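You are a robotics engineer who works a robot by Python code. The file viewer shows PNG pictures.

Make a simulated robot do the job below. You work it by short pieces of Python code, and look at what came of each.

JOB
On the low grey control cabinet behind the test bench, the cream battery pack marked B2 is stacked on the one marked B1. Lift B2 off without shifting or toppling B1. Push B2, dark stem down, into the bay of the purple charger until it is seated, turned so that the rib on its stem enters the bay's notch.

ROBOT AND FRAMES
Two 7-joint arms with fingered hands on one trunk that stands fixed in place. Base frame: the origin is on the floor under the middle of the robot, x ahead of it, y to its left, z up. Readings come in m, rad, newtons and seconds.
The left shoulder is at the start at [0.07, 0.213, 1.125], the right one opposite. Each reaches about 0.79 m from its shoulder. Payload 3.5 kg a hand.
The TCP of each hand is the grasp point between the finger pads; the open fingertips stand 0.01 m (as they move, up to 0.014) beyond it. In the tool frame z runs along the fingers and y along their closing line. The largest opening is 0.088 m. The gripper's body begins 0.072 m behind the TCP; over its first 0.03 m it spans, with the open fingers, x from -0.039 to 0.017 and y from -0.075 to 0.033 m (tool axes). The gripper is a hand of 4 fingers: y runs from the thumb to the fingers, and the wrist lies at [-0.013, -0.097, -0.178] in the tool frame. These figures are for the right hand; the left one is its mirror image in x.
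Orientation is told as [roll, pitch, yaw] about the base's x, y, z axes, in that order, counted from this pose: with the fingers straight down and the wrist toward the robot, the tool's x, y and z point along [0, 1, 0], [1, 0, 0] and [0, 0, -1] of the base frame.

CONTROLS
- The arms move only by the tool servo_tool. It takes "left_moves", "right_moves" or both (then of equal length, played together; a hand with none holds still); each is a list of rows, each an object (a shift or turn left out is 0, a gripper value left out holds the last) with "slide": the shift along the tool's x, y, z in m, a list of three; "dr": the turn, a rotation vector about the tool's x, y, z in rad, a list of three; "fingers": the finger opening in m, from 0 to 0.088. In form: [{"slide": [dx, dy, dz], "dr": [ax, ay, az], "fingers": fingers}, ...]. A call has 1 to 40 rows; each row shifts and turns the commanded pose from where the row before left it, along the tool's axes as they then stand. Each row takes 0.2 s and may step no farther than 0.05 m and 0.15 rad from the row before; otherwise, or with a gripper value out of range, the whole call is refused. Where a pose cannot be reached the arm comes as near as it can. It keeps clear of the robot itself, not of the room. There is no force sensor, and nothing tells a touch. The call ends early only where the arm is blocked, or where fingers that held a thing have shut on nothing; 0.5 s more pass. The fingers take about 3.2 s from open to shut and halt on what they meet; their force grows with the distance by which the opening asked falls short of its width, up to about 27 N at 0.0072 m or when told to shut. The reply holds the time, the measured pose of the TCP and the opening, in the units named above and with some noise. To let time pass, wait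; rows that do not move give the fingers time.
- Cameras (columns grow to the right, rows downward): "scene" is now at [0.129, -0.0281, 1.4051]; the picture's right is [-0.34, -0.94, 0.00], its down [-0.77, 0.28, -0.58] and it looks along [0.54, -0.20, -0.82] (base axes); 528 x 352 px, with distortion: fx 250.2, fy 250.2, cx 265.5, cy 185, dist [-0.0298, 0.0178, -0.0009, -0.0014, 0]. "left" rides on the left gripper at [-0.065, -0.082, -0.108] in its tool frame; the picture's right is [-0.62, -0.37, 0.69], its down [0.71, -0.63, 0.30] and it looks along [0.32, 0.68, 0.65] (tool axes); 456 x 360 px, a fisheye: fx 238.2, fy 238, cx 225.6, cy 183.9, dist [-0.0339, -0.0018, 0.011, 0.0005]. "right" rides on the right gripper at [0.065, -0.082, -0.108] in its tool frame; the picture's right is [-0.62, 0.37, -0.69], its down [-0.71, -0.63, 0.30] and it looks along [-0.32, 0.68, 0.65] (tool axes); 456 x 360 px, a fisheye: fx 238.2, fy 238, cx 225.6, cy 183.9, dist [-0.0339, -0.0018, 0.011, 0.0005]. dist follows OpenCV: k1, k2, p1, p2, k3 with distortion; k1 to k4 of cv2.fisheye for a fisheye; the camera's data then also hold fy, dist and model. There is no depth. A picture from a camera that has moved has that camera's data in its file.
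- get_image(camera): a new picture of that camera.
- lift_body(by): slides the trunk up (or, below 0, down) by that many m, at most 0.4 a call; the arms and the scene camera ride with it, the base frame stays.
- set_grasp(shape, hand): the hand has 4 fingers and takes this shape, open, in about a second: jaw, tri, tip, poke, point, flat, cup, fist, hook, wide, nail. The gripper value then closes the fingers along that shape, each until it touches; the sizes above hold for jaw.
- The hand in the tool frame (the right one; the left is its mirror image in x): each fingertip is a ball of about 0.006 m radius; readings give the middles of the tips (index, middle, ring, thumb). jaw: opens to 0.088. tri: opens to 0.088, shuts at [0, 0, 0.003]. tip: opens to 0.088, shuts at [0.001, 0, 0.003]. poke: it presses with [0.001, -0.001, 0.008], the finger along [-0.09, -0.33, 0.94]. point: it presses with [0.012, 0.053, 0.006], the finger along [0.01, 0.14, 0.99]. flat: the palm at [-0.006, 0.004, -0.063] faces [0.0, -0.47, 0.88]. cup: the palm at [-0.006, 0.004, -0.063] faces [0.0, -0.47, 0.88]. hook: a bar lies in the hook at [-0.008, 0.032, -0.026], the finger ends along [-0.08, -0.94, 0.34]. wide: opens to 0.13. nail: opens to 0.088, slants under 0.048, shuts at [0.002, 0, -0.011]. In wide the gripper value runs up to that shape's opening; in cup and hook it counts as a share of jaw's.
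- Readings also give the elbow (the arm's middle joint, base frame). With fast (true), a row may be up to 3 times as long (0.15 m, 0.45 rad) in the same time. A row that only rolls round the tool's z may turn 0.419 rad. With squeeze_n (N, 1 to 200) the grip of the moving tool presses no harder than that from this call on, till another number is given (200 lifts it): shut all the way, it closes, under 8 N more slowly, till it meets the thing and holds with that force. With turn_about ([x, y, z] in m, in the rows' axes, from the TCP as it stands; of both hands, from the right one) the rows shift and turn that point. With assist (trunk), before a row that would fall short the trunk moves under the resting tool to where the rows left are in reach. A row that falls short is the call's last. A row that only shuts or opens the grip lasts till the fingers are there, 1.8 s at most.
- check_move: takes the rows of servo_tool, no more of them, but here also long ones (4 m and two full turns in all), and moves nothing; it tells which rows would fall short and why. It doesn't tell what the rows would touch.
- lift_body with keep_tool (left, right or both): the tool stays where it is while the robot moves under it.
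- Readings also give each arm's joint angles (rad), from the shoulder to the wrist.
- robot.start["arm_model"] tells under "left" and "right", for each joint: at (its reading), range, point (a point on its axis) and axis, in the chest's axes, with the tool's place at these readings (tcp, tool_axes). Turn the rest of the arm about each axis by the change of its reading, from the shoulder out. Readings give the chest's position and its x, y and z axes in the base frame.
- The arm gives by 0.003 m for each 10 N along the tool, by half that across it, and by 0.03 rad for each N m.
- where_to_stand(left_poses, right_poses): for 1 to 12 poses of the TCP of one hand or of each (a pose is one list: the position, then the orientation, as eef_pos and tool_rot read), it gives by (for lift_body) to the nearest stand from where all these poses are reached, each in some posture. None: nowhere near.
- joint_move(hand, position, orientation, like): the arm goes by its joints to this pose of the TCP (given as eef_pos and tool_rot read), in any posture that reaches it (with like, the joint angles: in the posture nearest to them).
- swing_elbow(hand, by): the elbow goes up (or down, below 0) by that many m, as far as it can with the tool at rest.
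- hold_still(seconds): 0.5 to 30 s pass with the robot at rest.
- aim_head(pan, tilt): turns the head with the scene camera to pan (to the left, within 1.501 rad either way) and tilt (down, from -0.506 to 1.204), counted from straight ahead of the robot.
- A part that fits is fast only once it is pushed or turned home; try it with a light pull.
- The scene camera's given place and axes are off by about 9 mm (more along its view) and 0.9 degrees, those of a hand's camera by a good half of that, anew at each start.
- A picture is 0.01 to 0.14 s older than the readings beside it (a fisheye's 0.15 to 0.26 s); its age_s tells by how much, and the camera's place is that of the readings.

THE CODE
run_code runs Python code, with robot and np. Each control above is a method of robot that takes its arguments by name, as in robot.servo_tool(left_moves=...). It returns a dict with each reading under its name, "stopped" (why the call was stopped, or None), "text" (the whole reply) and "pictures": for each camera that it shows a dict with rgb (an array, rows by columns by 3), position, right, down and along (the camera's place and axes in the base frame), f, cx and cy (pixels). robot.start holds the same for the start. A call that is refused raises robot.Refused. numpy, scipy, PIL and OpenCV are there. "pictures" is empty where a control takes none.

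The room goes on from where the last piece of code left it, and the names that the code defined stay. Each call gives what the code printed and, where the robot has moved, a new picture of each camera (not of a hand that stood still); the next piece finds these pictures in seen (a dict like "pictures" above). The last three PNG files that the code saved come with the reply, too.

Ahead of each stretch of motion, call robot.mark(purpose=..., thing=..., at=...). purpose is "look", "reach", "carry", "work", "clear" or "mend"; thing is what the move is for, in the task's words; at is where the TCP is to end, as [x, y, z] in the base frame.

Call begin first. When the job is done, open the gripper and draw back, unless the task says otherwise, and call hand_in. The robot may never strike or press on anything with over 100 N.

Request:
begin()

```text
The code runs in /workdir/runs/start0.
time: 0.0
left_eef_pos: [0.5384, 0.1606, 1.1171]
left_tool_rot: [0.0, 0.0, 0.0]
left_gripper_width: 0.0875
left_shape: jaw
left_fingertips: [[-0.0053, 0.0494, 0.0023], [0.0086, 0.0499, 0.0031], [0.023, 0.0501, 0.0006], [0.0002, -0.05, 0.0008]]
left_joint angles: [2.698, 0.396, 0.73, 1.758, 0.867, -0.323, -0.283]
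left_elbow: [0.21, 0.3061, 1.3687]
right_eef_pos: [0.4623, -0.3215, 1.094]
right_tool_rot: [0.002, 0.003, 0.0]
right_gripper_width: 0.0878
right_shape: jaw
right_fingertips: [[0.0051, 0.0492, 0.0015], [-0.0095, 0.0501, 0.0026], [-0.0233, 0.0498, 0.0004], [0.0002, -0.0499, 0.0005]]
right_joint angles: [2.827, 1.054, 0.808, 2.004, 1.255, -0.171, -0.705]
right_elbow: [0.1415, -0.458, 1.2761]
trunk travel left (down, up): [-0.688, 0.152]
chest position: [0.0025, -0.0001, 1.1247]
chest axes: [[1.0, 0.0, -0.0026], [0.0, 1.0, 0.0008], [0.0026, -0.0008, 1.0]]
head pan, tilt: [-0.344, 0.953]
at 0 s; pictures: scene, right, left
```

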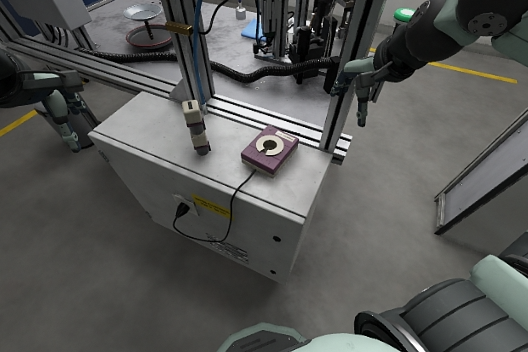

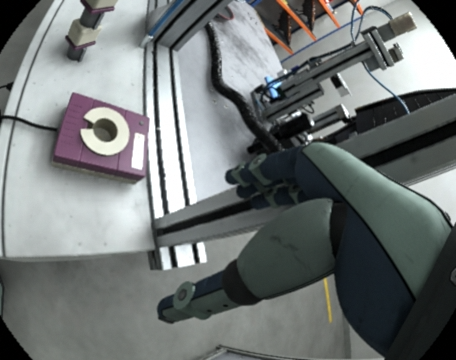

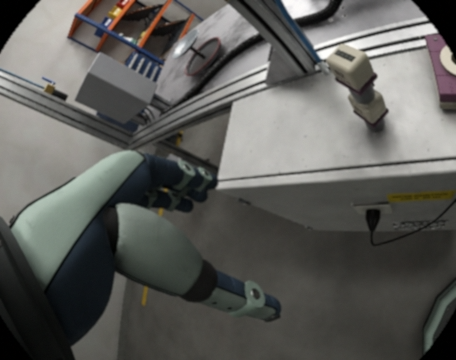

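```python
import cv2, numpy as np
from PIL import Image
S=robot.start
print(S.keys())
for k,p in S['pictures'].items():
    print(k,{a:b for a,b in p.items() if a!='rgb'})
print(S['arm_model'])
def crop(p,x0,y0,x1,y1,s,name):
    im=p['rgb'] if isinstance(p,dict) else p
    c=im[y0:y1,x0:x1]
    c=cv2.resize(c,None,fx=s,fy=s,interpolation=cv2.INTER_CUBIC)
    Image.fromarray(c).save(name)
P=S['pictures']
crop(P['scene'],160,80,320,190,7,'a.png')
crop(P['right'],30,0,180,200,6,'b.png')
crop(P['left'],300,20,456,150,7,'c.png')
```

```text
dict_keys(['stopped', 'text', 'time', 'left_eef_pos', 'left_tool_rot', 'left_gripper_width', 'left_shape', 'left_fingertips', 'left_joint angles', 'left_elbow', 'right_eef_pos', 'right_tool_rot', 'right_gripper_width', 'right_shape', 'right_fingertips', 'right_joint angles', 'right_elbow', 'trunk travel left (down, up)', 'chest position', 'chest axes', 'head pan, tilt', 'pictures', 'arm_model'])
scene {'position': array([ 0.129 , -0.0281,  1.4051]), 'right': array([-3.379e-01, -9.412e-01,  1.000e-04]), 'down': array([-0.7686,  0.2759, -0.5772]), 'along': array([ 0.5432, -0.1951, -0.8166]), 'f': 250.2, 'cx': 265.5, 'cy': 185.0, 'fy': 250.2, 'dist': array([-0.0298,  0.0178, -0.0009, -0.0014,  0.    ]), 'model': 'radial', 'age_s': 0.042}
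right {'position': array([ 0.3792, -0.2558,  1.2037]), 'right': array([ 0.3686, -0.6217,  0.6912]), 'down': array([-0.6312, -0.7131, -0.3049]), 'along': array([ 0.6825, -0.3239, -0.6553]), 'f': 238.2, 'cx': 225.6, 'cy': 183.9, 'fy': 238.0, 'dist': array([-0.0339, -0.0018,  0.011 ,  0.0005]), 'model': 'fisheye', 'age_s': 0.24}
left {'position': array([0.4555, 0.0934, 1.2245]), 'right': array([-0.3704, -0.618 , -0.6935]), 'down': array([-0.6289,  0.7163, -0.3024]), 'along': array([ 0.6836,  0.3241, -0.654 ]), 'f': 238.2, 'cx': 225.6, 'cy': 183.9, 'fy': 238.0, 'dist': array([-0.0339, -0.0018,  0.011 ,  0.0005]), 'model': 'fisheye', 'age_s': 0.176}
{'left': {'at': [2.69741, 0.39671, 0.7292, 1.7579, 0.86795, -0.32254, -0.28327], 'range': [[-1.15192, 2.96706], [-0.40143, 2.56563], [-2.56563, 2.56563], [0.03491, 2.51327], [-1.46608, 1.46608], [-2.00713, 2.00713], [-3.00197, 3.00197]], 'point': [[0.0671, 0.1463, 0.0002], [0.0671, 0.2138, 0.0002], [0.102, 0.2481, 0.074], [0.2061, 0.3102, 0.2437], [0.376, 0.1681, 0.2139], [0.4351, 0.1745, 0.1727], [0.4683, 0.1744, 0.1289]], 'axis': [[0.0, -1.0, 0.0008], [-0.9041, 0.0003, 0.4274], [-0.3942, -0.387, -0.8336], [0.4793, 0.6873, -0.5457], [0.5331, 0.2659, 0.8032], [0.2221, -0.96, 0.1705], [-0.6053, 0.0013, 0.796]], 'slides': [False, False, False, False, False, False, False], 'tcp': [0.5327, 0.1616, -0.0047], 'tool_axes': [[0.0004, 1.0, -0.0013], [1.0, -0.0004, 0.0044], [0.0044, -0.0013, -1.0]]}, 'right': {'at': [2.82726, 1.05453, 0.80844, 2.00381, 1.25489, -0.17087, -0.70581], 'range': [[-1.15192, 2.96706], [-0.40143, 2.56563], [-2.56563, 2.56563], [0.03491, 2.51327], [-1.46608, 1.46608], [-2.00713, 2.00713], [-3.00197, 3.00197]], 'point': [[0.0671, -0.1445, 0.0005], [0.0671, -0.212, 0.0005], [0.0805, -0.2889, 0.0422], [0.1364, -0.4582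, 0.1505], [0.3076, -0.3239, 0.2016], [0.3582, -0.3319, 0.1505], [0.3914, -0.3319, 0.1067]], 'axis': [[0.0, -1.0, 0.0008], [0.9518, -0.0003, -0.3068], [0.1514, -0.8693, 0.4705], [-0.5041, 0.3415, 0.7932], [-0.4943, 0.6391, -0.5893], [-0.5165, -0.7612, -0.3923], [0.605, -0.0002, -0.7962]], 'slides': [False, False, False, False, False, False, False], 'tcp': [0.4558, -0.3194, -0.0269], 'tool_axes': [[0.0001, 1.0, -0.0002], [1.0, -0.0001, 0.004], [0.004, -0.0002, -1.0]]}}
at 0 s; pictures: a.png, b.png, c.png
```

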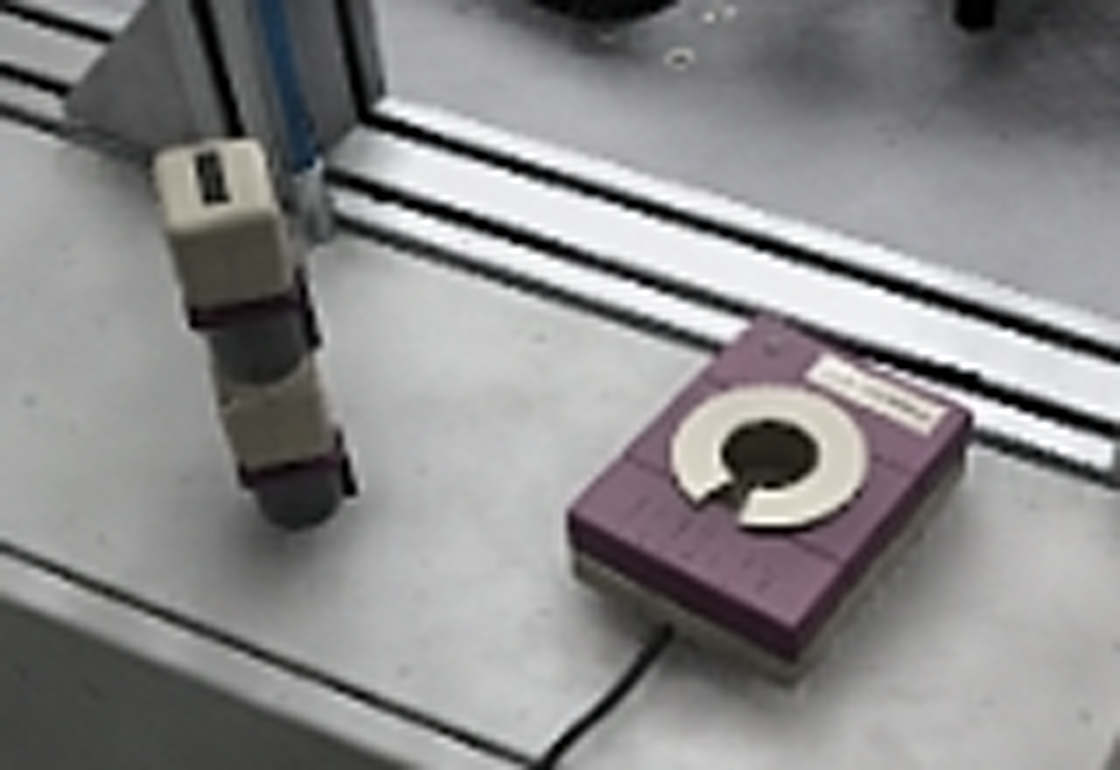

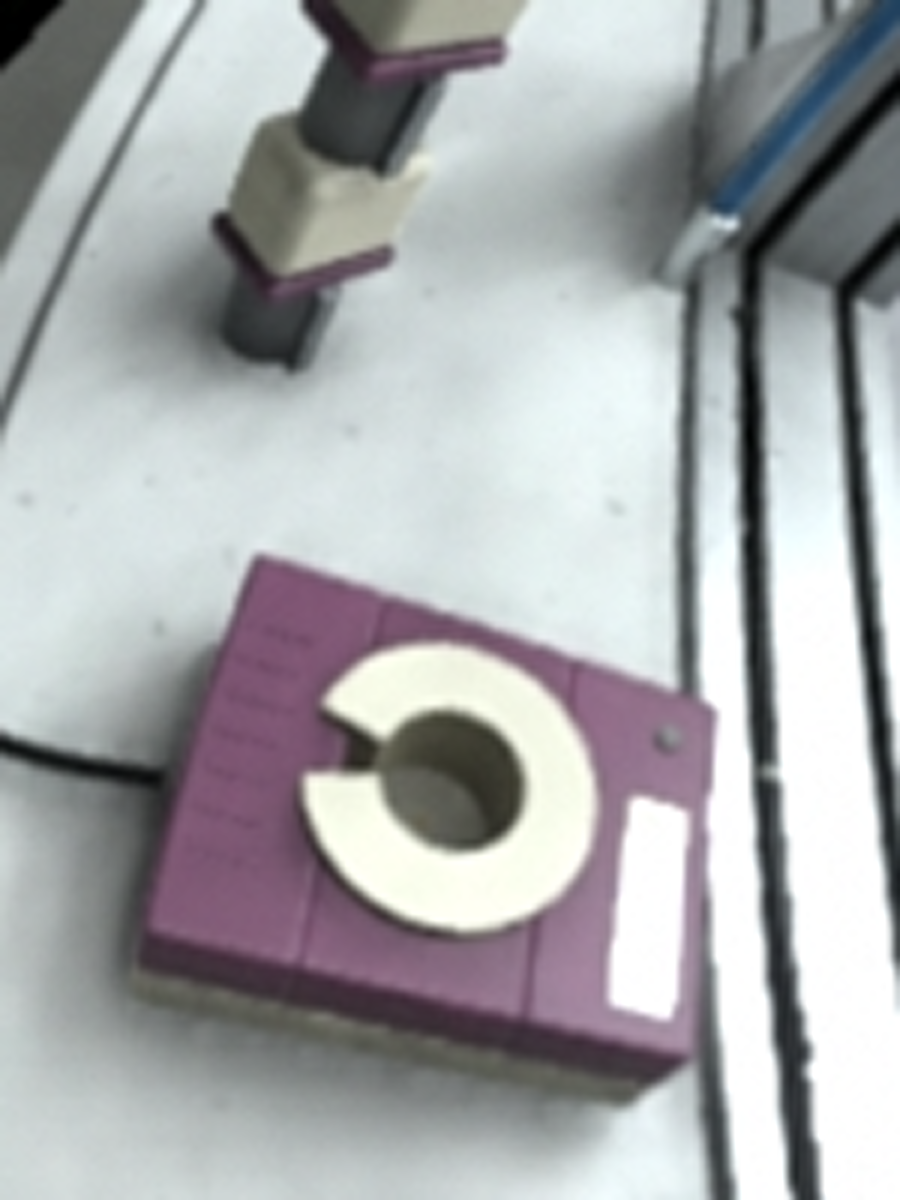

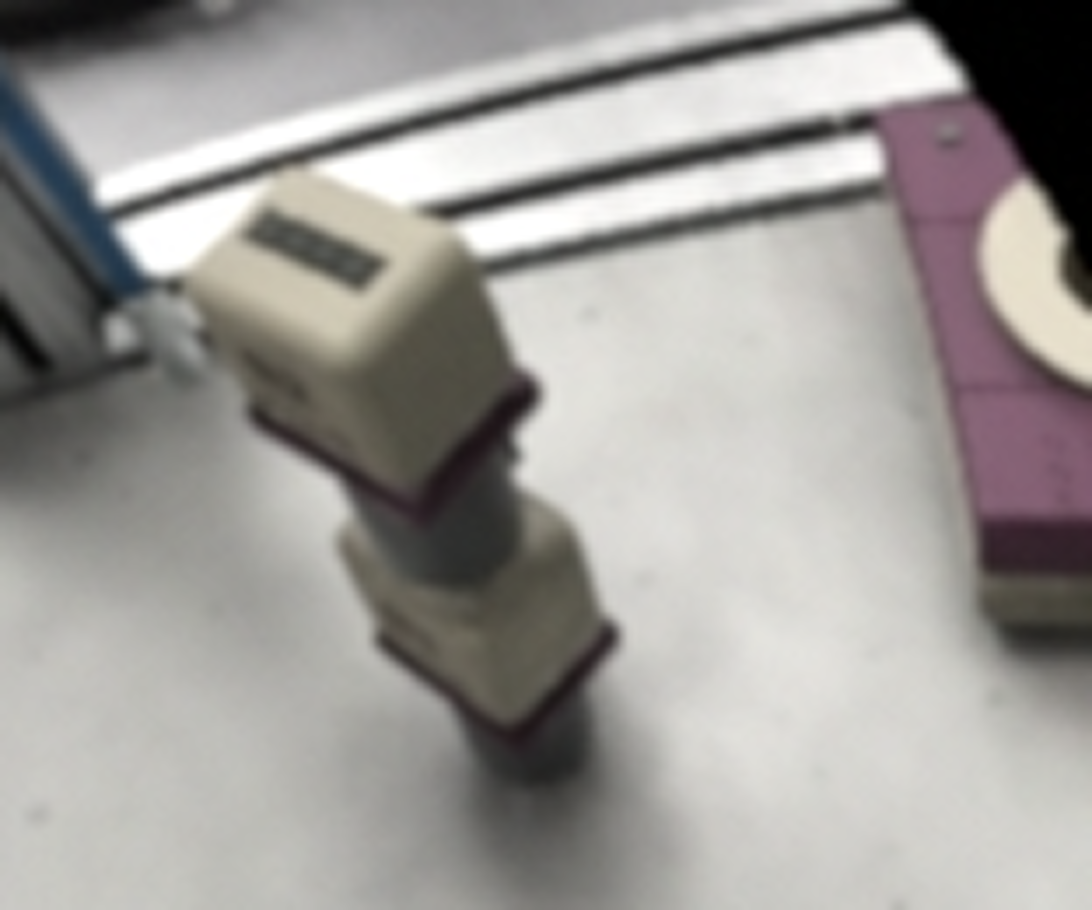

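```python
from scipy.spatial.transform import Rotation as Rot
from scipy.optimize import least_squares
def camR(p):
    R=np.array([p['right'],p['down'],p['along']]).T
    u,s,vt=np.linalg.svd(R); return u@vt
def Kof(p): return np.array([[p['f'],0,p['cx']],[0,p.get('fy',p['f']),p['cy']],[0,0,1.]])
def proj(p,X):
    X=np.atleast_2d(np.array(X,float))
    c=(X-p['position'])@camR(p)
    d=p['dist']
    if p['model']=='fisheye':
        r=np.hypot(c[:,0],c[:,1]); th=np.arctan2(r,c[:,2])
        td=th*(1+d[0]*th**2+d[1]*th**4+d[2]*th**6+d[3]*th**8)
        x=c[:,0]/np.maximum(r,1e-12)*td; y=c[:,1]/np.maximum(r,1e-12)*td
    else:
        a=c[:,0]/c[:,2]; b=c[:,1]/c[:,2]; r2=a*a+b*b
        k=1+d[0]*r2+d[1]*r2**2+d[4]*r2**3
        x=a*k+2*d[2]*a*b+d[3]*(r2+2*a*a); y=b*k+d[2]*(r2+2*b*b)+2*d[3]*a*b
    return np.stack([p['f']*x+p['cx'],p['fy']*y+p['cy']],1)
def ray(p,uv):
    uv=np.array(uv,float).reshape(-1,1,2)
    if p['model']=='fisheye':
        n=cv2.fisheye.undistortPoints(uv,Kof(p),np.array(p['dist'],float))
    else:
        n=cv2.undistortPoints(uv,Kof(p),np.array(p['dist'],float))
    n=n.reshape(-1,2); v=np.c_[n,np.ones(len(n))]@camR(p).T
    v/=np.linalg.norm(v,axis=1)[:,None]
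    return v[0] if len(v)==1 else v
def tri(obs):
    A=np.zeros((3,3)); b=np.zeros(3)
    for p,uv in obs:
        v=ray(p,uv); M=np.eye(3)-np.outer(v,v); A+=M; b+=M@p['position']
    X=np.linalg.solve(A,b)
    return X,[np.round(proj(p,X)[0]-uv,1) for p,uv in obs]
def onz(p,uv,z):
    v=ray(p,uv); 
    if v.ndim==1: return p['position']+v*(z-p['position'][2])/v[2]
    return p['position']+v*((z-p['position'][2])/v[:,2])[:,None]
def avg(cam,n=8):
    ims=[];ps=[]
    for i in range(n):
        r=robot.get_image(camera=cam); p=r['pictures'][cam]; ims.append(p['rgb'].astype(float)); ps.append(p)
    q=dict(p); q['rgbf']=np.mean(ims,0); q['rgb']=np.clip(q['rgbf']+.5,0,255).astype(np.uint8)
    for k in ['position','right','down','along']: q[k]=np.mean([x[k] for x in ps],0)
    q['reading']={k:v for k,v in r.items() if k not in('pictures',)}
    return q
A0={c:avg(c) for c in ['scene','right','left']}
print(A0['left']['reading'])
for c in A0: print(c,A0[c]['position'],A0[c]['along'])
def gcrop(p,x0,y0,x1,y1,s,name,gamma=1.0,pts=None,lines=None,grid=True):
    im=p['rgbf'] if 'rgbf' in p else p['rgb'].astype(float)
    c=im[y0:y1,x0:x1]
    c=cv2.resize(c.astype(np.float32),None,fx=s,fy=s,interpolation=cv2.INTER_CUBIC)
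    c=(255*(np.clip(c,0,255)/255)**gamma).astype(np.uint8).copy()
    T=lambda u:(int(round(((u[0]-x0+.5)*s-.5)*16)),int(round(((u[1]-y0+.5)*s-.5)*16)))
    if grid:
        for x in range((x0+9)//10*10,x1,10):
            X=int((x-x0+.5)*s); cv2.line(c,(X,0),(X,10),(255,0,0),1); cv2.putText(c,str(x),(X-12,24),0,.4,(255,0,0),1)
        for y in range((y0+9)//10*10,y1,10):
            Y=int((y-y0+.5)*s); cv2.line(c,(0,Y),(10,Y),(255,0,0),1); cv2.putText(c,str(y),(12,Y+4),0,.4,(255,0,0),1)
    if pts is not None:
        for u in pts: cv2.circle(c,T(u),2*16,(0,255,0),-1,cv2.LINE_AA,4)
    if lines is not None:
        for L in lines:
            col=(0,255,0)
            if isinstance(L,tuple): L,col=L
            for a,b in zip(L[:-1],L[1:]): cv2.line(c,T(a),T(b),col,1,cv2.LINE_AA,4)
    Image.fromarray(c).save(name)
gcrop(A0['scene'],170,90,230,165,14,'a.png',.7)
gcrop(A0['right'],50,0,130,70,14,'b.png',.7)
gcrop(A0['left'],315,35,405,140,10,'c.png',.7)
```

```text
{'stopped': None, 'text': 'taken', 'taken': ''}
scene [ 0.129  -0.0281  1.4051] [ 0.5432 -0.1951 -0.8166]
right [ 0.3792 -0.2558  1.2037] [ 0.6825 -0.3239 -0.6553]
left [0.4555 0.0934 1.2245] [ 0.6836  0.3241 -0.654 ]
at 0 s; pictures: a.png, b.png, c.png
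```

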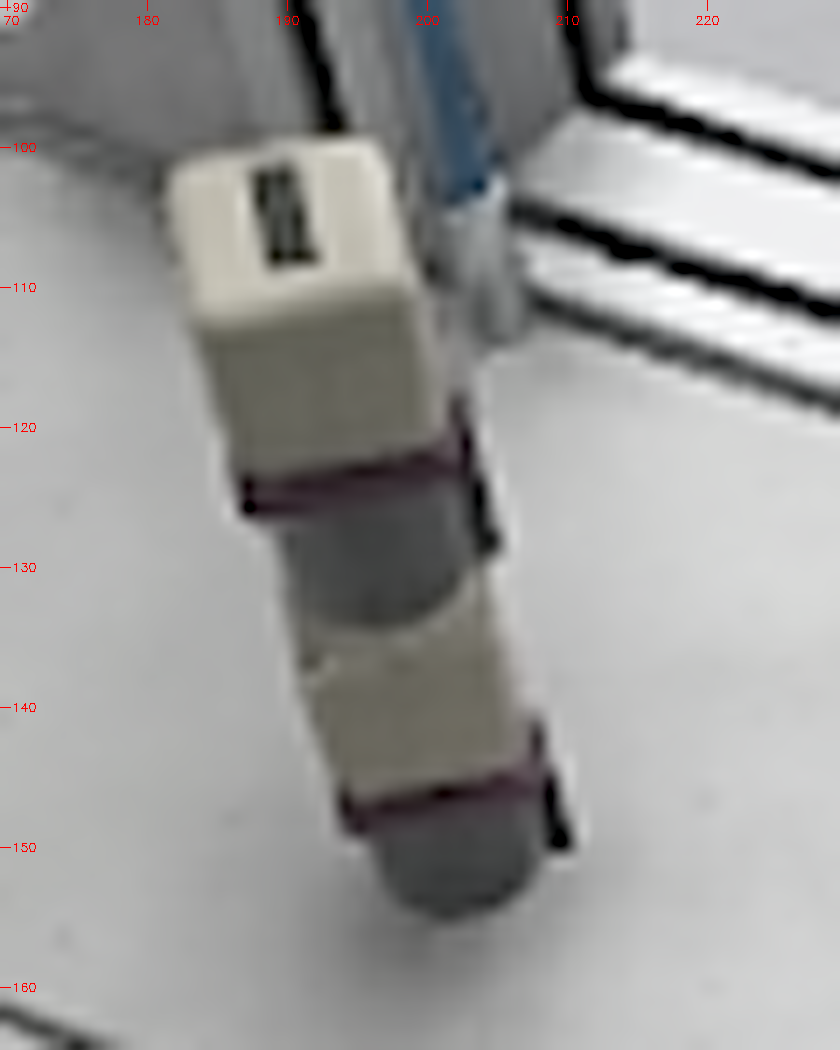

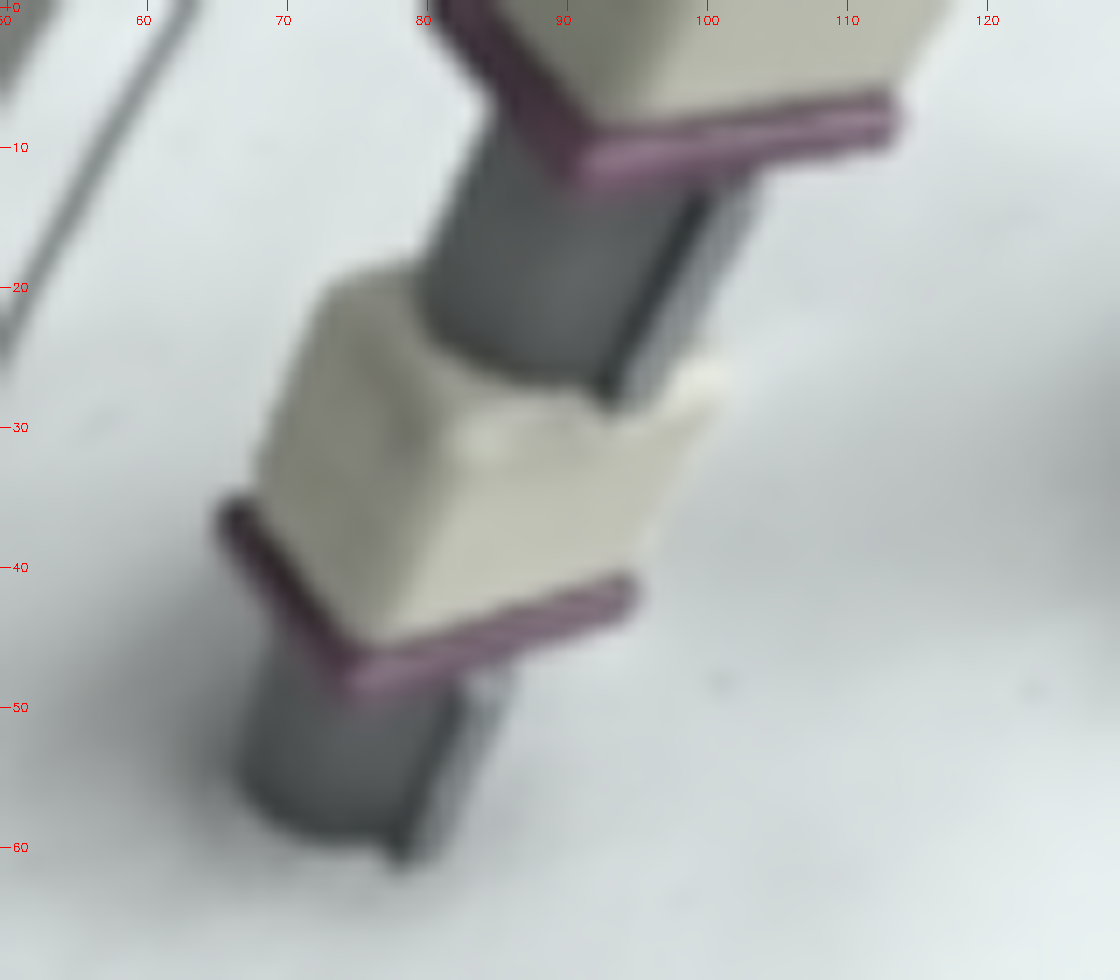

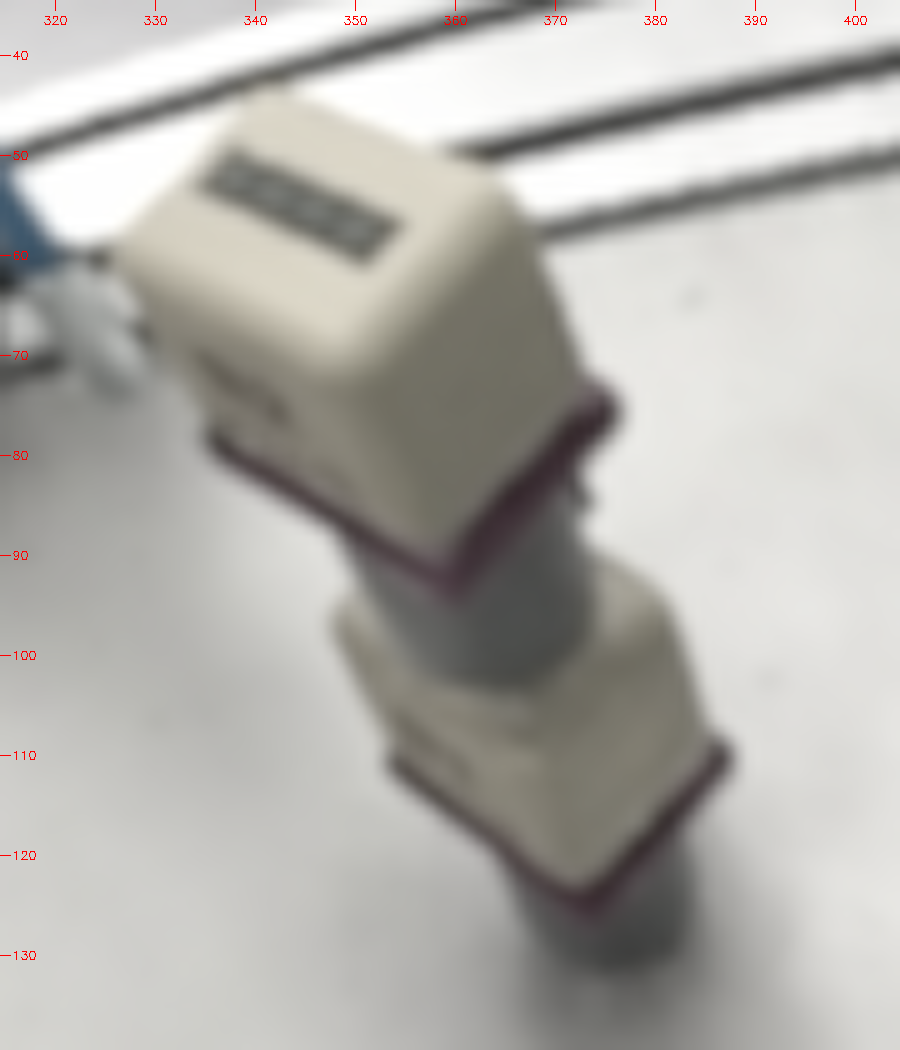

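```python
gcrop(A0['scene'],235,118,305,183,14,'a.png',.8)
gcrop(A0['right'],45,85,155,190,9,'b.png',.8)
gcrop(A0['left'],410,25,456,120,10,'c.png',.8)
sc,ri,le=A0['scene'],A0['right'],A0['left']
print('B2 collar near-left',tri([(sc,(187,125)),(le,(359.7,92.3))]))
print('B2 collar near-right',tri([(sc,(202.5,122)),(le,(375.5,75.5)),(ri,(91,11.5))]))
print('B1 collar near-left',tri([(sc,(194.5,148)),(le,(373,125)),(ri,(66,36.5))]))
print('B1 collar near-right',tri([(sc,(208.5,145)),(le,(387,110.3)),(ri,(74.7,47.7))]))
print('label',tri([(sc,(189.7,104.8)),(le,(344.5,55.3))]))
print('led',tri([(sc,(269.6,129.3)),(le,(435,38.5)),(ri,(140.8,122.7))]))
```

```text
B2 collar near-left (array([ 0.62070755, -0.00630081,  1.00279364]), [array([-0.3,  1. ]), array([-0.6, -2.1])])
B2 collar near-right (array([ 0.61698292, -0.04014237,  1.00214656]), [array([-1.3,  2. ]), array([ 1. , -2.4]), array([ 2.1, -0.5])])
B1 collar near-left (array([ 0.61947381, -0.00530882,  0.92473955]), [array([-0.5,  1.3]), array([ 1.2, -0.4]), array([ 1.9, -1.2])])
B1 collar near-right (array([ 0.61697125, -0.03976131,  0.92540988]), [array([-1.4,  1.5]), array([ 1.4, -1.7]), array([ 1.8, -0.5])])
label (array([ 0.6445857 , -0.02590509,  1.03771449]), [array([-0.1,  1.2]), array([-1.1, -2. ])])
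led (array([ 0.62381182, -0.21785765,  0.92133262]), [array([-0.1,  1. ]), array([ 0.1, -0.5]), array([ 1.1, -0.8])])
at 0 s; pictures: a.png, b.png, c.png
```

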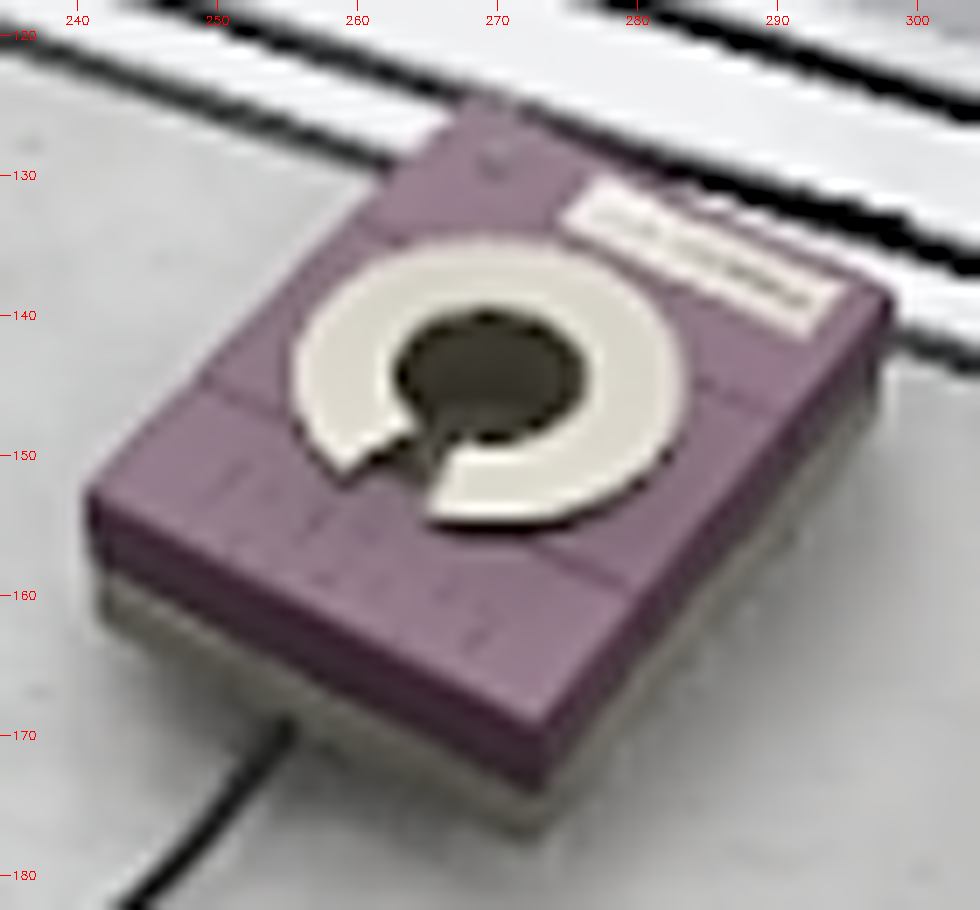

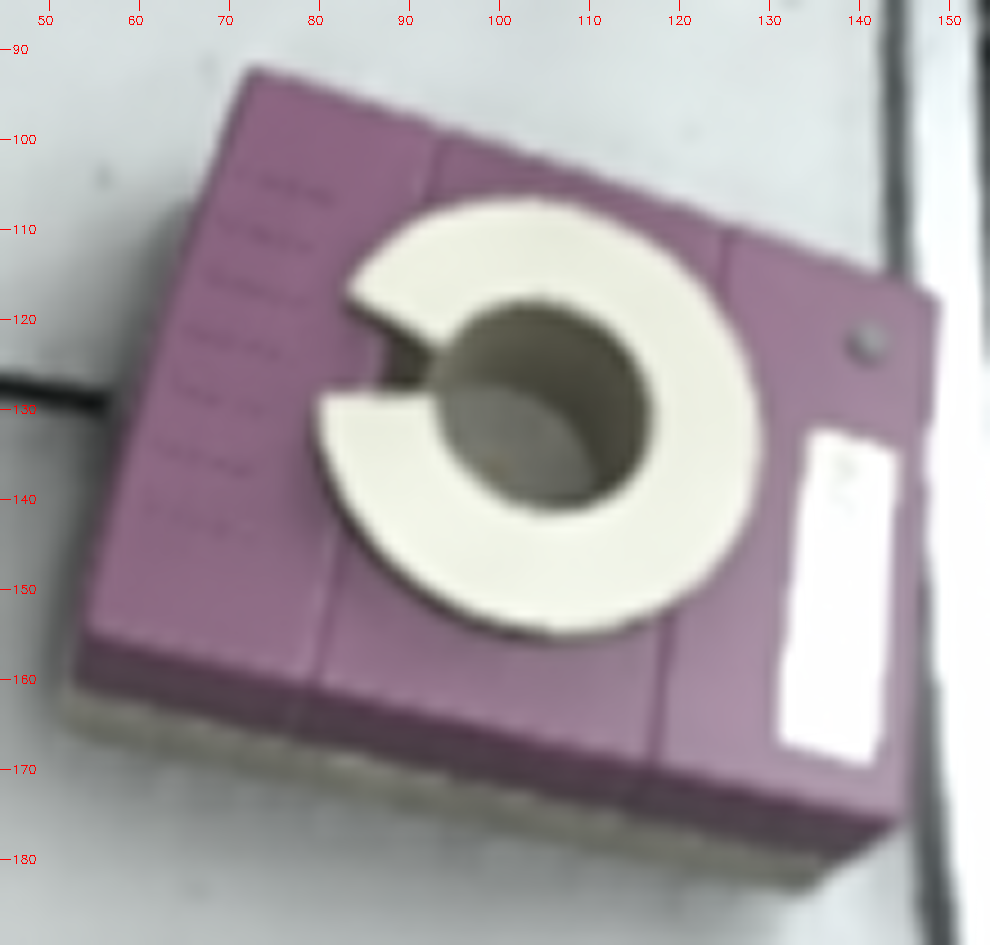

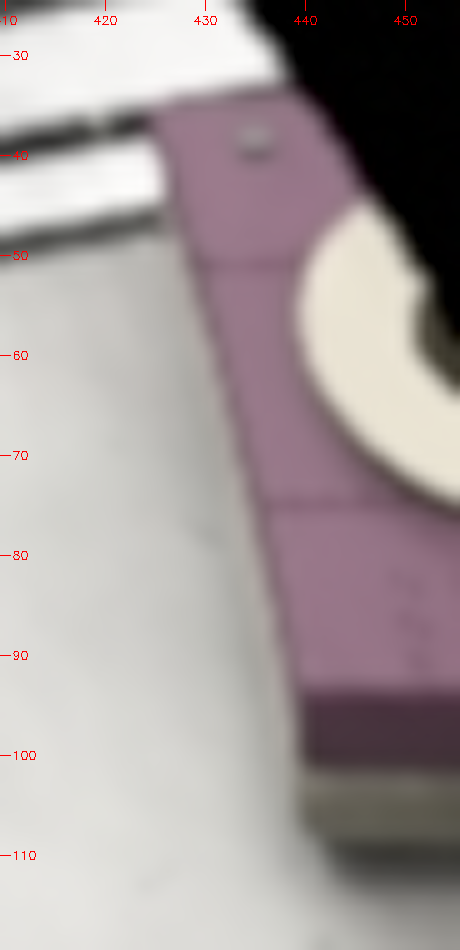

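```python
gcrop(sc,0,0,400,240,3,'a.png',.7,grid=False)
gcrop(ri,0,0,456,360,3,'b.png',.8,grid=False)
gcrop(le,0,0,456,360,3,'c.png',.8,grid=False)
print(robot.where_to_stand(right_poses=[[0.637,-0.025,1.10,0,0,1.48],[0.637,-0.025,1.02,0,0,1.48],[0.575,-0.245,1.03,0,0,-0.17],[0.575,-0.245,0.94,0,0,-0.17]]))
print(robot.where_to_stand(left_poses=[[0.637,-0.025,1.10,0,0,-.09],[0.637,-0.025,1.02,0,0,-.09],[0.575,-0.245,1.03,0,0,-1.74],[0.575,-0.245,0.94,0,0,-1.74]]))
```

```text
{'stopped': None, 'text': 'by: None', 'by': None, 'pictures': {}}
{'stopped': None, 'text': 'by: None', 'by': None, 'pictures': {}}
at 0 s; pictures: scene, a.png, b.png, c.png
```

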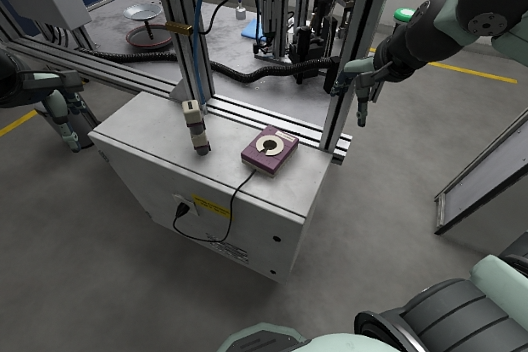

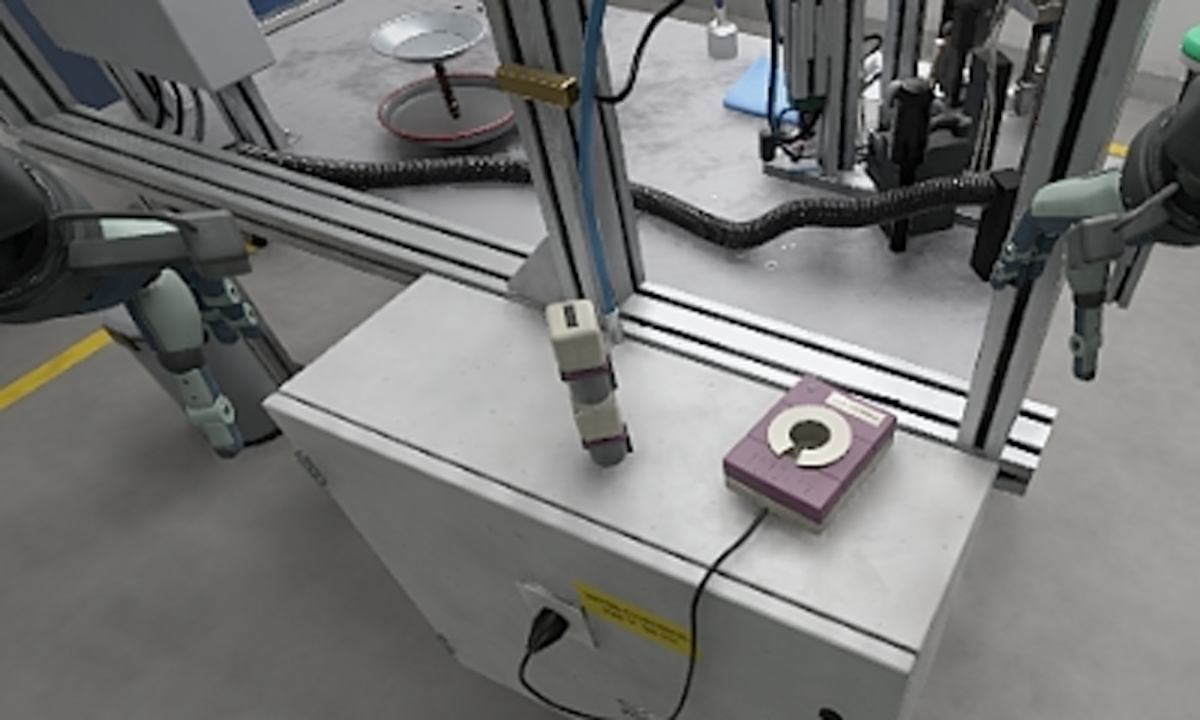

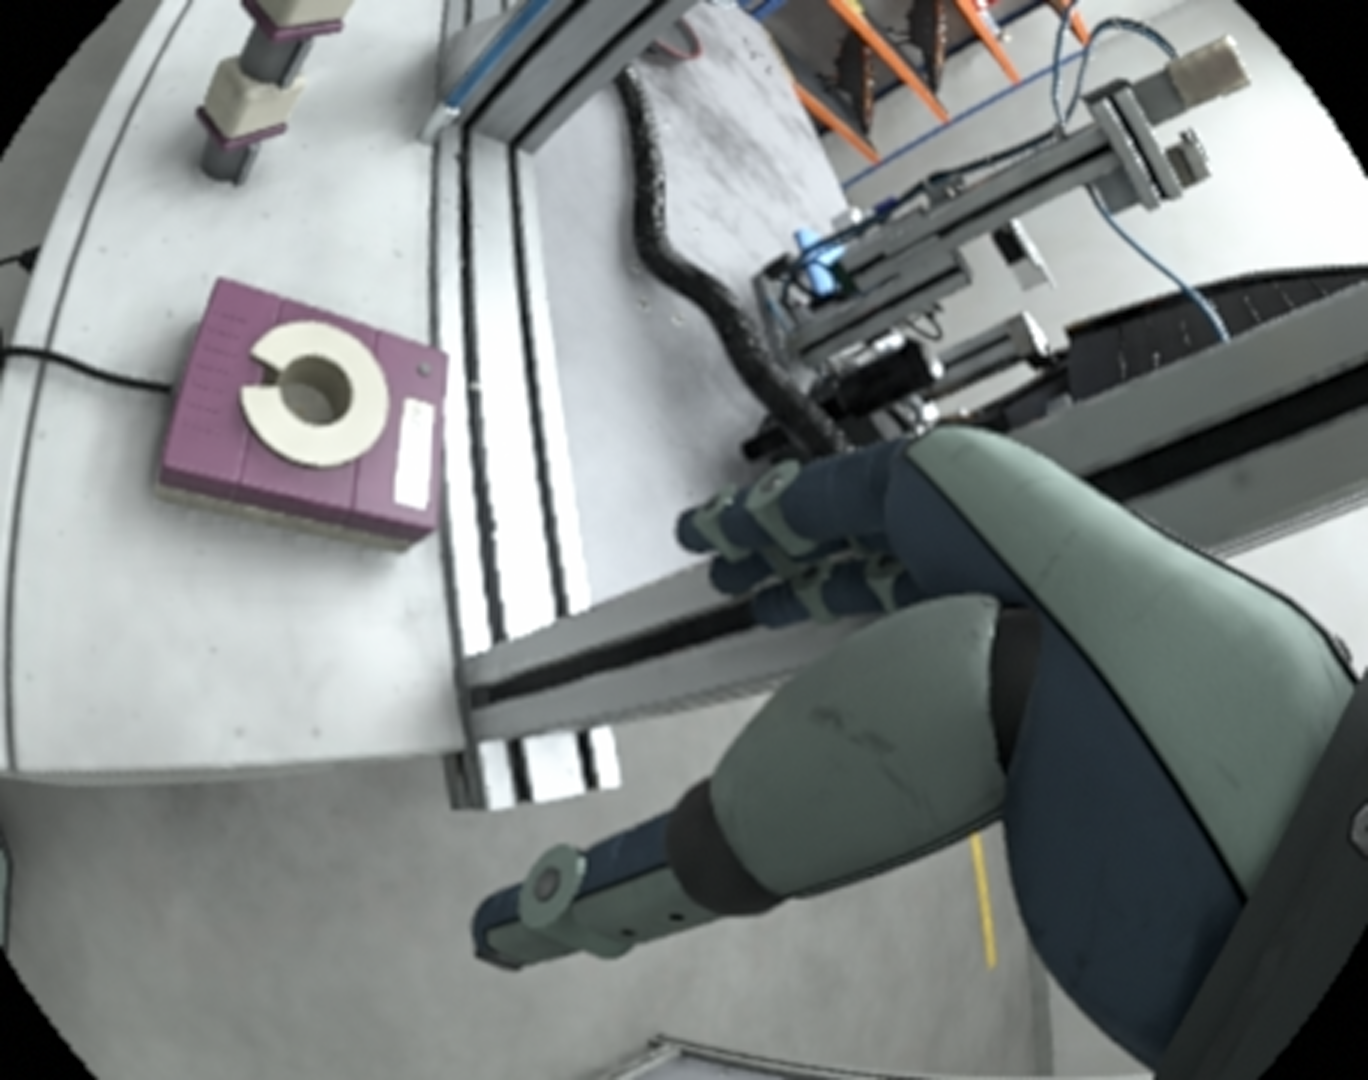

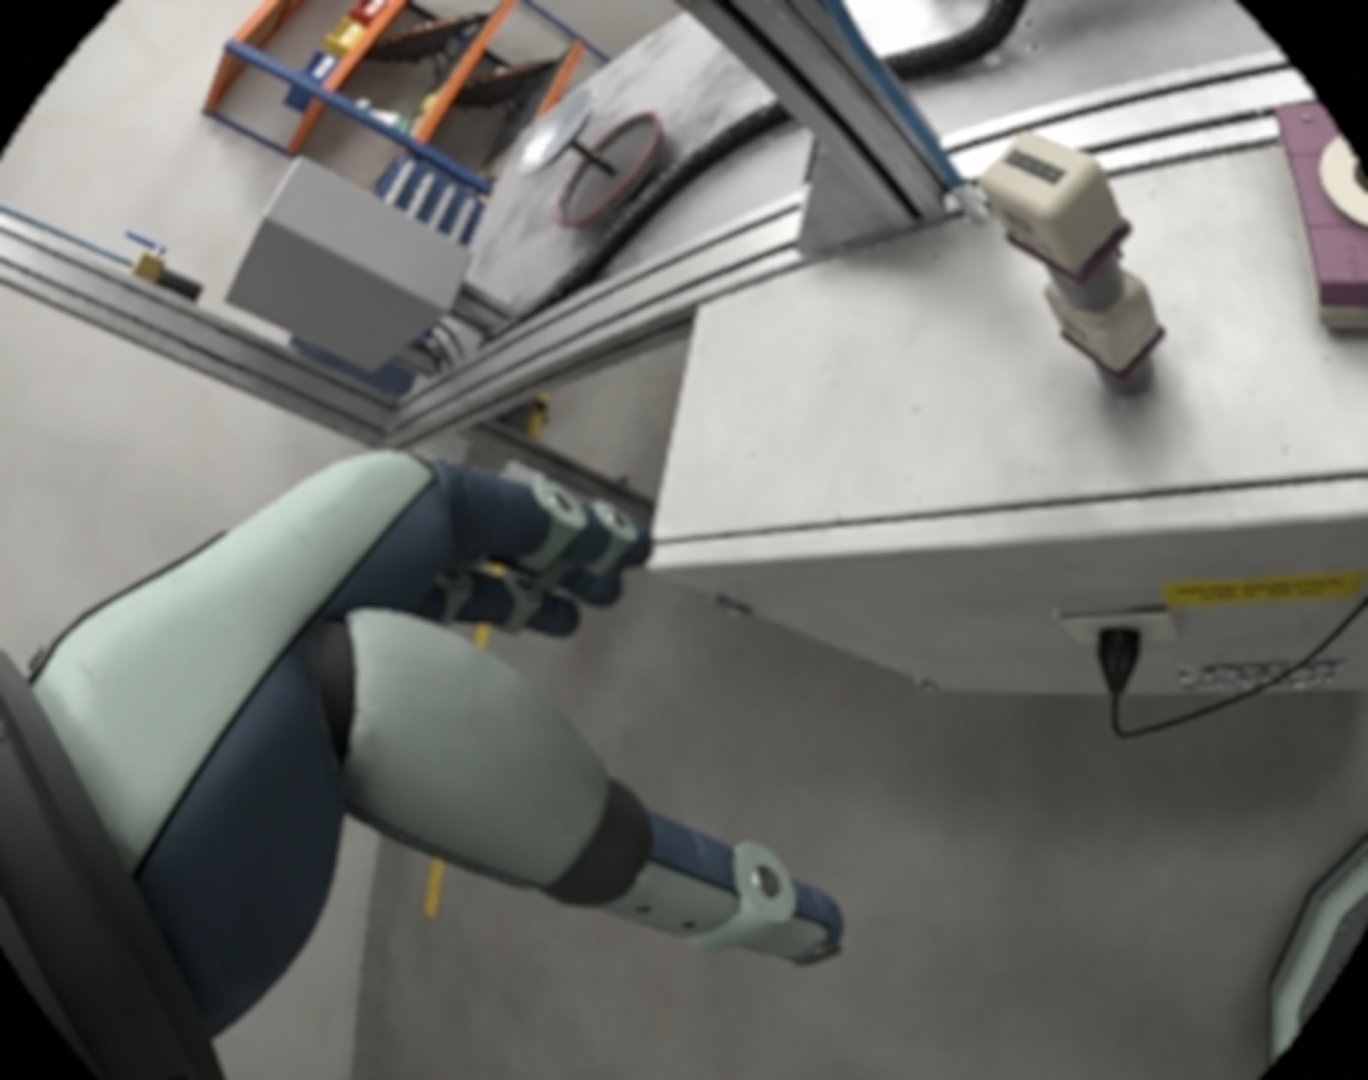

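```python
def Rz(a): return Rot.from_rotvec([0,0,a]).as_matrix()
def Rx(a): return Rot.from_rotvec([a,0,0]).as_matrix()
def Ry(a): return Rot.from_rotvec([0,a,0]).as_matrix()
def adj(p,d):
    q=dict(p); R=camR(p); q['position']=p['position']+R@d[:3]; R2=R@Rot.from_rotvec(d[3:6]).as_matrix()
    q['right'],q['down'],q['along']=R2.T; return q
# structured bundle adjustment
def model(v):
    m=dict(zip(names,v)); 
    def B(i,x,y,z): return np.array([m[f'b{i}x'],m[f'b{i}y'],m['z0']+(i-1)*m['H']])+Rz(m[f'b{i}a'])@np.array([x,y,z])
    def C(x,y,z): return np.array([m['cx'],m['cy'],m['z0']])+Rz(m['ca'])@np.array([x,y,z])
    w,w2,h=m['w'],m['w2'],m['hc']; L,W,Hc=m['L'],m['W'],m['Hc']
    return [
     (B(2,-w2,w,h),{'scene':(187,125),'left':(359.7,92.3)}),
     (B(2,-w2,-w,h),{'scene':(202.7,122.2),'left':(376,75.5),'right':(91,11.5)}),
     (B(2,w2,w,h),{'left':(335,78.3)}),
     (B(2,w2,-w,h),{'right':(113.7,7.7)}),
     (B(1,-w2,w,h),{'scene':(194.3,148),'left':(373,125.3),'right':(65.5,36.3)}),
     (B(1,-w2,-w,h),{'scene':(208.7,145),'left':(387.5,110.3),'right':(74.7,47.7)}),
     (B(1,w2,w,h),{'left':(353,110.5)}),
     (B(1,w2,-w,h),{'right':(95,41.7)}),
     (B(2,0,0,m['H']),{'scene':(189.7,104.8),'left':(344.5,55.3)}),
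     (C(-L,W,Hc),{'scene':(240.5,152.3),'left':(439.5,93.7),'right':(72.3,91.5)}),
     (C(L,W,Hc),{'scene':(268.3,123.5),'left':(424,35.3),'right':(149.3,117.2)}),
     (C(L,-W,Hc),{'scene':(298.3,138.2),'right':(145,175.7)}),
     (C(-L,-W,Hc),{'scene':(273.2,169.3),'right':(54,154.7)}),
     (C(-L,-W,0),{'scene':(272.7,177.5),'right':(51,165.3)}),
     (C(-L,W,0),{'scene':(241.7,161.8),'left':(439.7,108.5)}),
     (C(L,-W,0),{'scene':(297,146.5),'right':(134.5,184.3)}),
     (C(m['lx'],m['ly'],Hc+.001),{'scene':(269.8,129.0),'left':(435,38.3),'right':(141,122.5)}),
     (C(m['hx'],m['hy'],Hc+m['hr']),{'scene':(269.4,144.4),'right':(105,129.5)}),
    ]
init=dict(b1x=.637,b1y=-.025,b1a=-.1,b2x=.637,b2y=-.025,b2a=-.1,z0=.885,H=.077,w=.018,w2=.018,hc=.04,cx=.575,cy=-.245,ca=-.17,L=.06,W=.045,Hc=.04,lx=.05,ly=.03,hx=0,hy=0,hr=.003)
names=list(init)
def res(v):
    d={c:v[len(names)+6*i:len(names)+6*i+6] for i,c in enumerate(['scene','right','left'])}
    cams={c:adj(A0[c],d[c]) for c in d}
    r=[]
    for X,o in model(v):
        for c,uv in o.items(): r+=list((proj(cams[c],X)[0]-uv)/.4)
    for c in d:
        k=1 if c=='scene' else .55
        r+=list(d[c][:3]/(np.array([.005,.005,.008])*k))+list(d[c][3:]/(.009*k))
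    r.append((v[names.index('hr')]-.003)/.001)
    return np.array(r)
sol=least_squares(res,np.r_[list(init.values()),np.zeros(18)],loss='soft_l1')
cov=np.linalg.inv(sol.jac.T@sol.jac)
for n,x,s in zip(names,sol.x,np.sqrt(np.diag(cov))): print(n,round(x,4),round(s,4))
print(sol.x[len(names):].reshape(3,6).round(4)); print(res(sol.x).round(1))
M0=dict(zip(names,sol.x)); D0={c:sol.x[len(names)+6*i:len(names)+6*i+6] for i,c in enumerate(['scene','right','left'])}
sc,ri,le=[adj(A0[c],D0[c]) for c in ['scene','right','left']]
z0=M0['z0']
print('right post base',onz(sc,(319.5,148),z0),onz(sc,(332,152),z0),onz(ri,(154,220),z0),onz(ri,(157,247),z0))
print('hose base',onz(sc,(205,113),z0),onz(ri,(142,45),z0))
print('mid post',onz(sc,(190,105),z0),onz(sc,(203,109),z0),onz(le,(300,76),z0),onz(le,(316,72),z0))
print('cab corners',onz(sc,(88,134),z0),onz(sc,(142,91),z0),onz(sc,(333,154),z0),onz(sc,(303,223),z0))
```

```text
b1x 0.639 0.0058
b1y -0.0247 0.0025
b1a -0.0523 0.0154
b2x 0.6386 0.0057
b2y -0.0254 0.0024
b2a -0.0484 0.0145
z0 0.8859 0.007
H 0.0771 0.0013
w 0.0174 0.0004
w2 0.0222 0.0004
hc 0.0389 0.0011
cx 0.5632 0.005
cy -0.1981 0.0028
ca -0.9196 0.0051
L 0.0656 0.001
W 0.0501 0.0008
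Hc 0.0369 0.001
lx 0.0517 0.001
ly 0.0335 0.0009
hx -0.0029 0.0007
hy 0.0017 0.0009
hr 0.0032 0.001
[[-0.0004  0.0022 -0.0033 -0.004   0.0019 -0.0037]
 [ 0.     -0.0009  0.0039  0.0008  0.0005  0.0024]
 [ 0.0003 -0.0001 -0.0032  0.0009  0.0038 -0.002 ]]
[ 1.3  0.5 -0.2  1.6 -1.4  0.4 -0.1 -2.6 -0.1 -0.5  0.9  0.1  0.2  0.6
  0.5 -0.6  0.7  1.5  0.2 -1.6 -2.5  0.  -0.3 -1.1 -0.5  0.7  0.2 -0.3
  0.2 -0.2  0.4 -0.1 -0.8  0.  -0.1  0.3  0.4  0.4  0.4  0.4 -1.3  0.8
  0.7 -1.3  0.1 -0.2  0.9 -1.7 -0.3  0.  -0.  -0.8 -0.9 -1.   0.2  1.
  0.9  1.2 -0.5 -0.3 -0.5 -0.2  0.5  1.2  0.2 -0.9  0.7 -1.1 -0.8  1.
 -0.3  0.5 -0.6 -0.1  0.   0.3 -0.1  0.4 -0.4 -0.4  0.2 -0.4  0.  -0.3
  0.9  0.2  0.1  0.5  0.1 -0.  -0.7  0.2  0.8 -0.4  0.2]
right post base [ 0.53840012 -0.3390629   0.88590351] [ 0.51291712 -0.36546456  0.88590351] [ 0.54293168 -0.3390139   0.88590351] [ 0.51284432 -0.36695591  0.88590351]
hose base [ 0.796884   -0.06343686  0.88590351] [ 0.80289132 -0.06336378  0.88590351]
mid post [ 0.8532739  -0.02520575  0.88590351] [ 0.81868812 -0.06138376  0.88590351] [ 0.85321254 -0.02878466  0.88590351] [ 0.82298791 -0.05489765  0.88590351]
cab corners [0.81951003 0.28520454 0.88590351] [0.98613809 0.11878838 0.88590351] [ 0.50528375 -0.36449463  0.88590351] [ 0.33920846 -0.19648182  0.88590351]
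at 0 s; pictures: none, as the robot has not moved
```

```python
def rect(p,c,z,half,ppm,gamma=1.):
    n=int(2*half*ppm); u=(np.arange(n)-n/2+.5)/ppm
    Y,X=np.meshgrid(c[1]-u,c[0]-u)
    uv=proj(p,np.c_[X.ravel(),Y.ravel(),np.full(n*n,z)]).reshape(n,n,2).astype(np.float32)
    im=p['rgbf'] if 'rgbf' in p else p['rgb']
    o=cv2.remap(im.astype(np.float32),uv[...,0],uv[...,1],cv2.INTER_CUBIC)
    return (255*(np.clip(o,0,255)/255)**gamma).astype(np.uint8)
bay=np.array([M0['cx'],M0['cy'],z0])+Rz(M0['ca'])@np.array([M0['hx'],M0['hy'],M0['Hc']+M0['hr']]); print(bay)
Image.fromarray(np.hstack([rect(p,bay,bay[2],.05,7000) for p in (sc,ri)])).save('a.png')
def vl(p,xy,z1=.85,z2=1.5): return proj(p,np.c_[np.full(30,xy[0]),np.full(30,xy[1]),np.linspace(z1,z2,30)])
gcrop(sc,290,0,440,180,6,'b.png',.7,lines=[vl(sc,(.54,-.339),z2=1.3),vl(sc,(.513,-.366),z2=1.3)])
gcrop(ri,130,60,456,300,4,'c.png',.7,lines=[vl(ri,(.54,-.339),z2=1.3),vl(ri,(.513,-.366),z2=1.3)])
```

```text
[ 0.56282092 -0.19478326  0.92595212]
at 0 s; pictures: a.png, b.png, c.png
```

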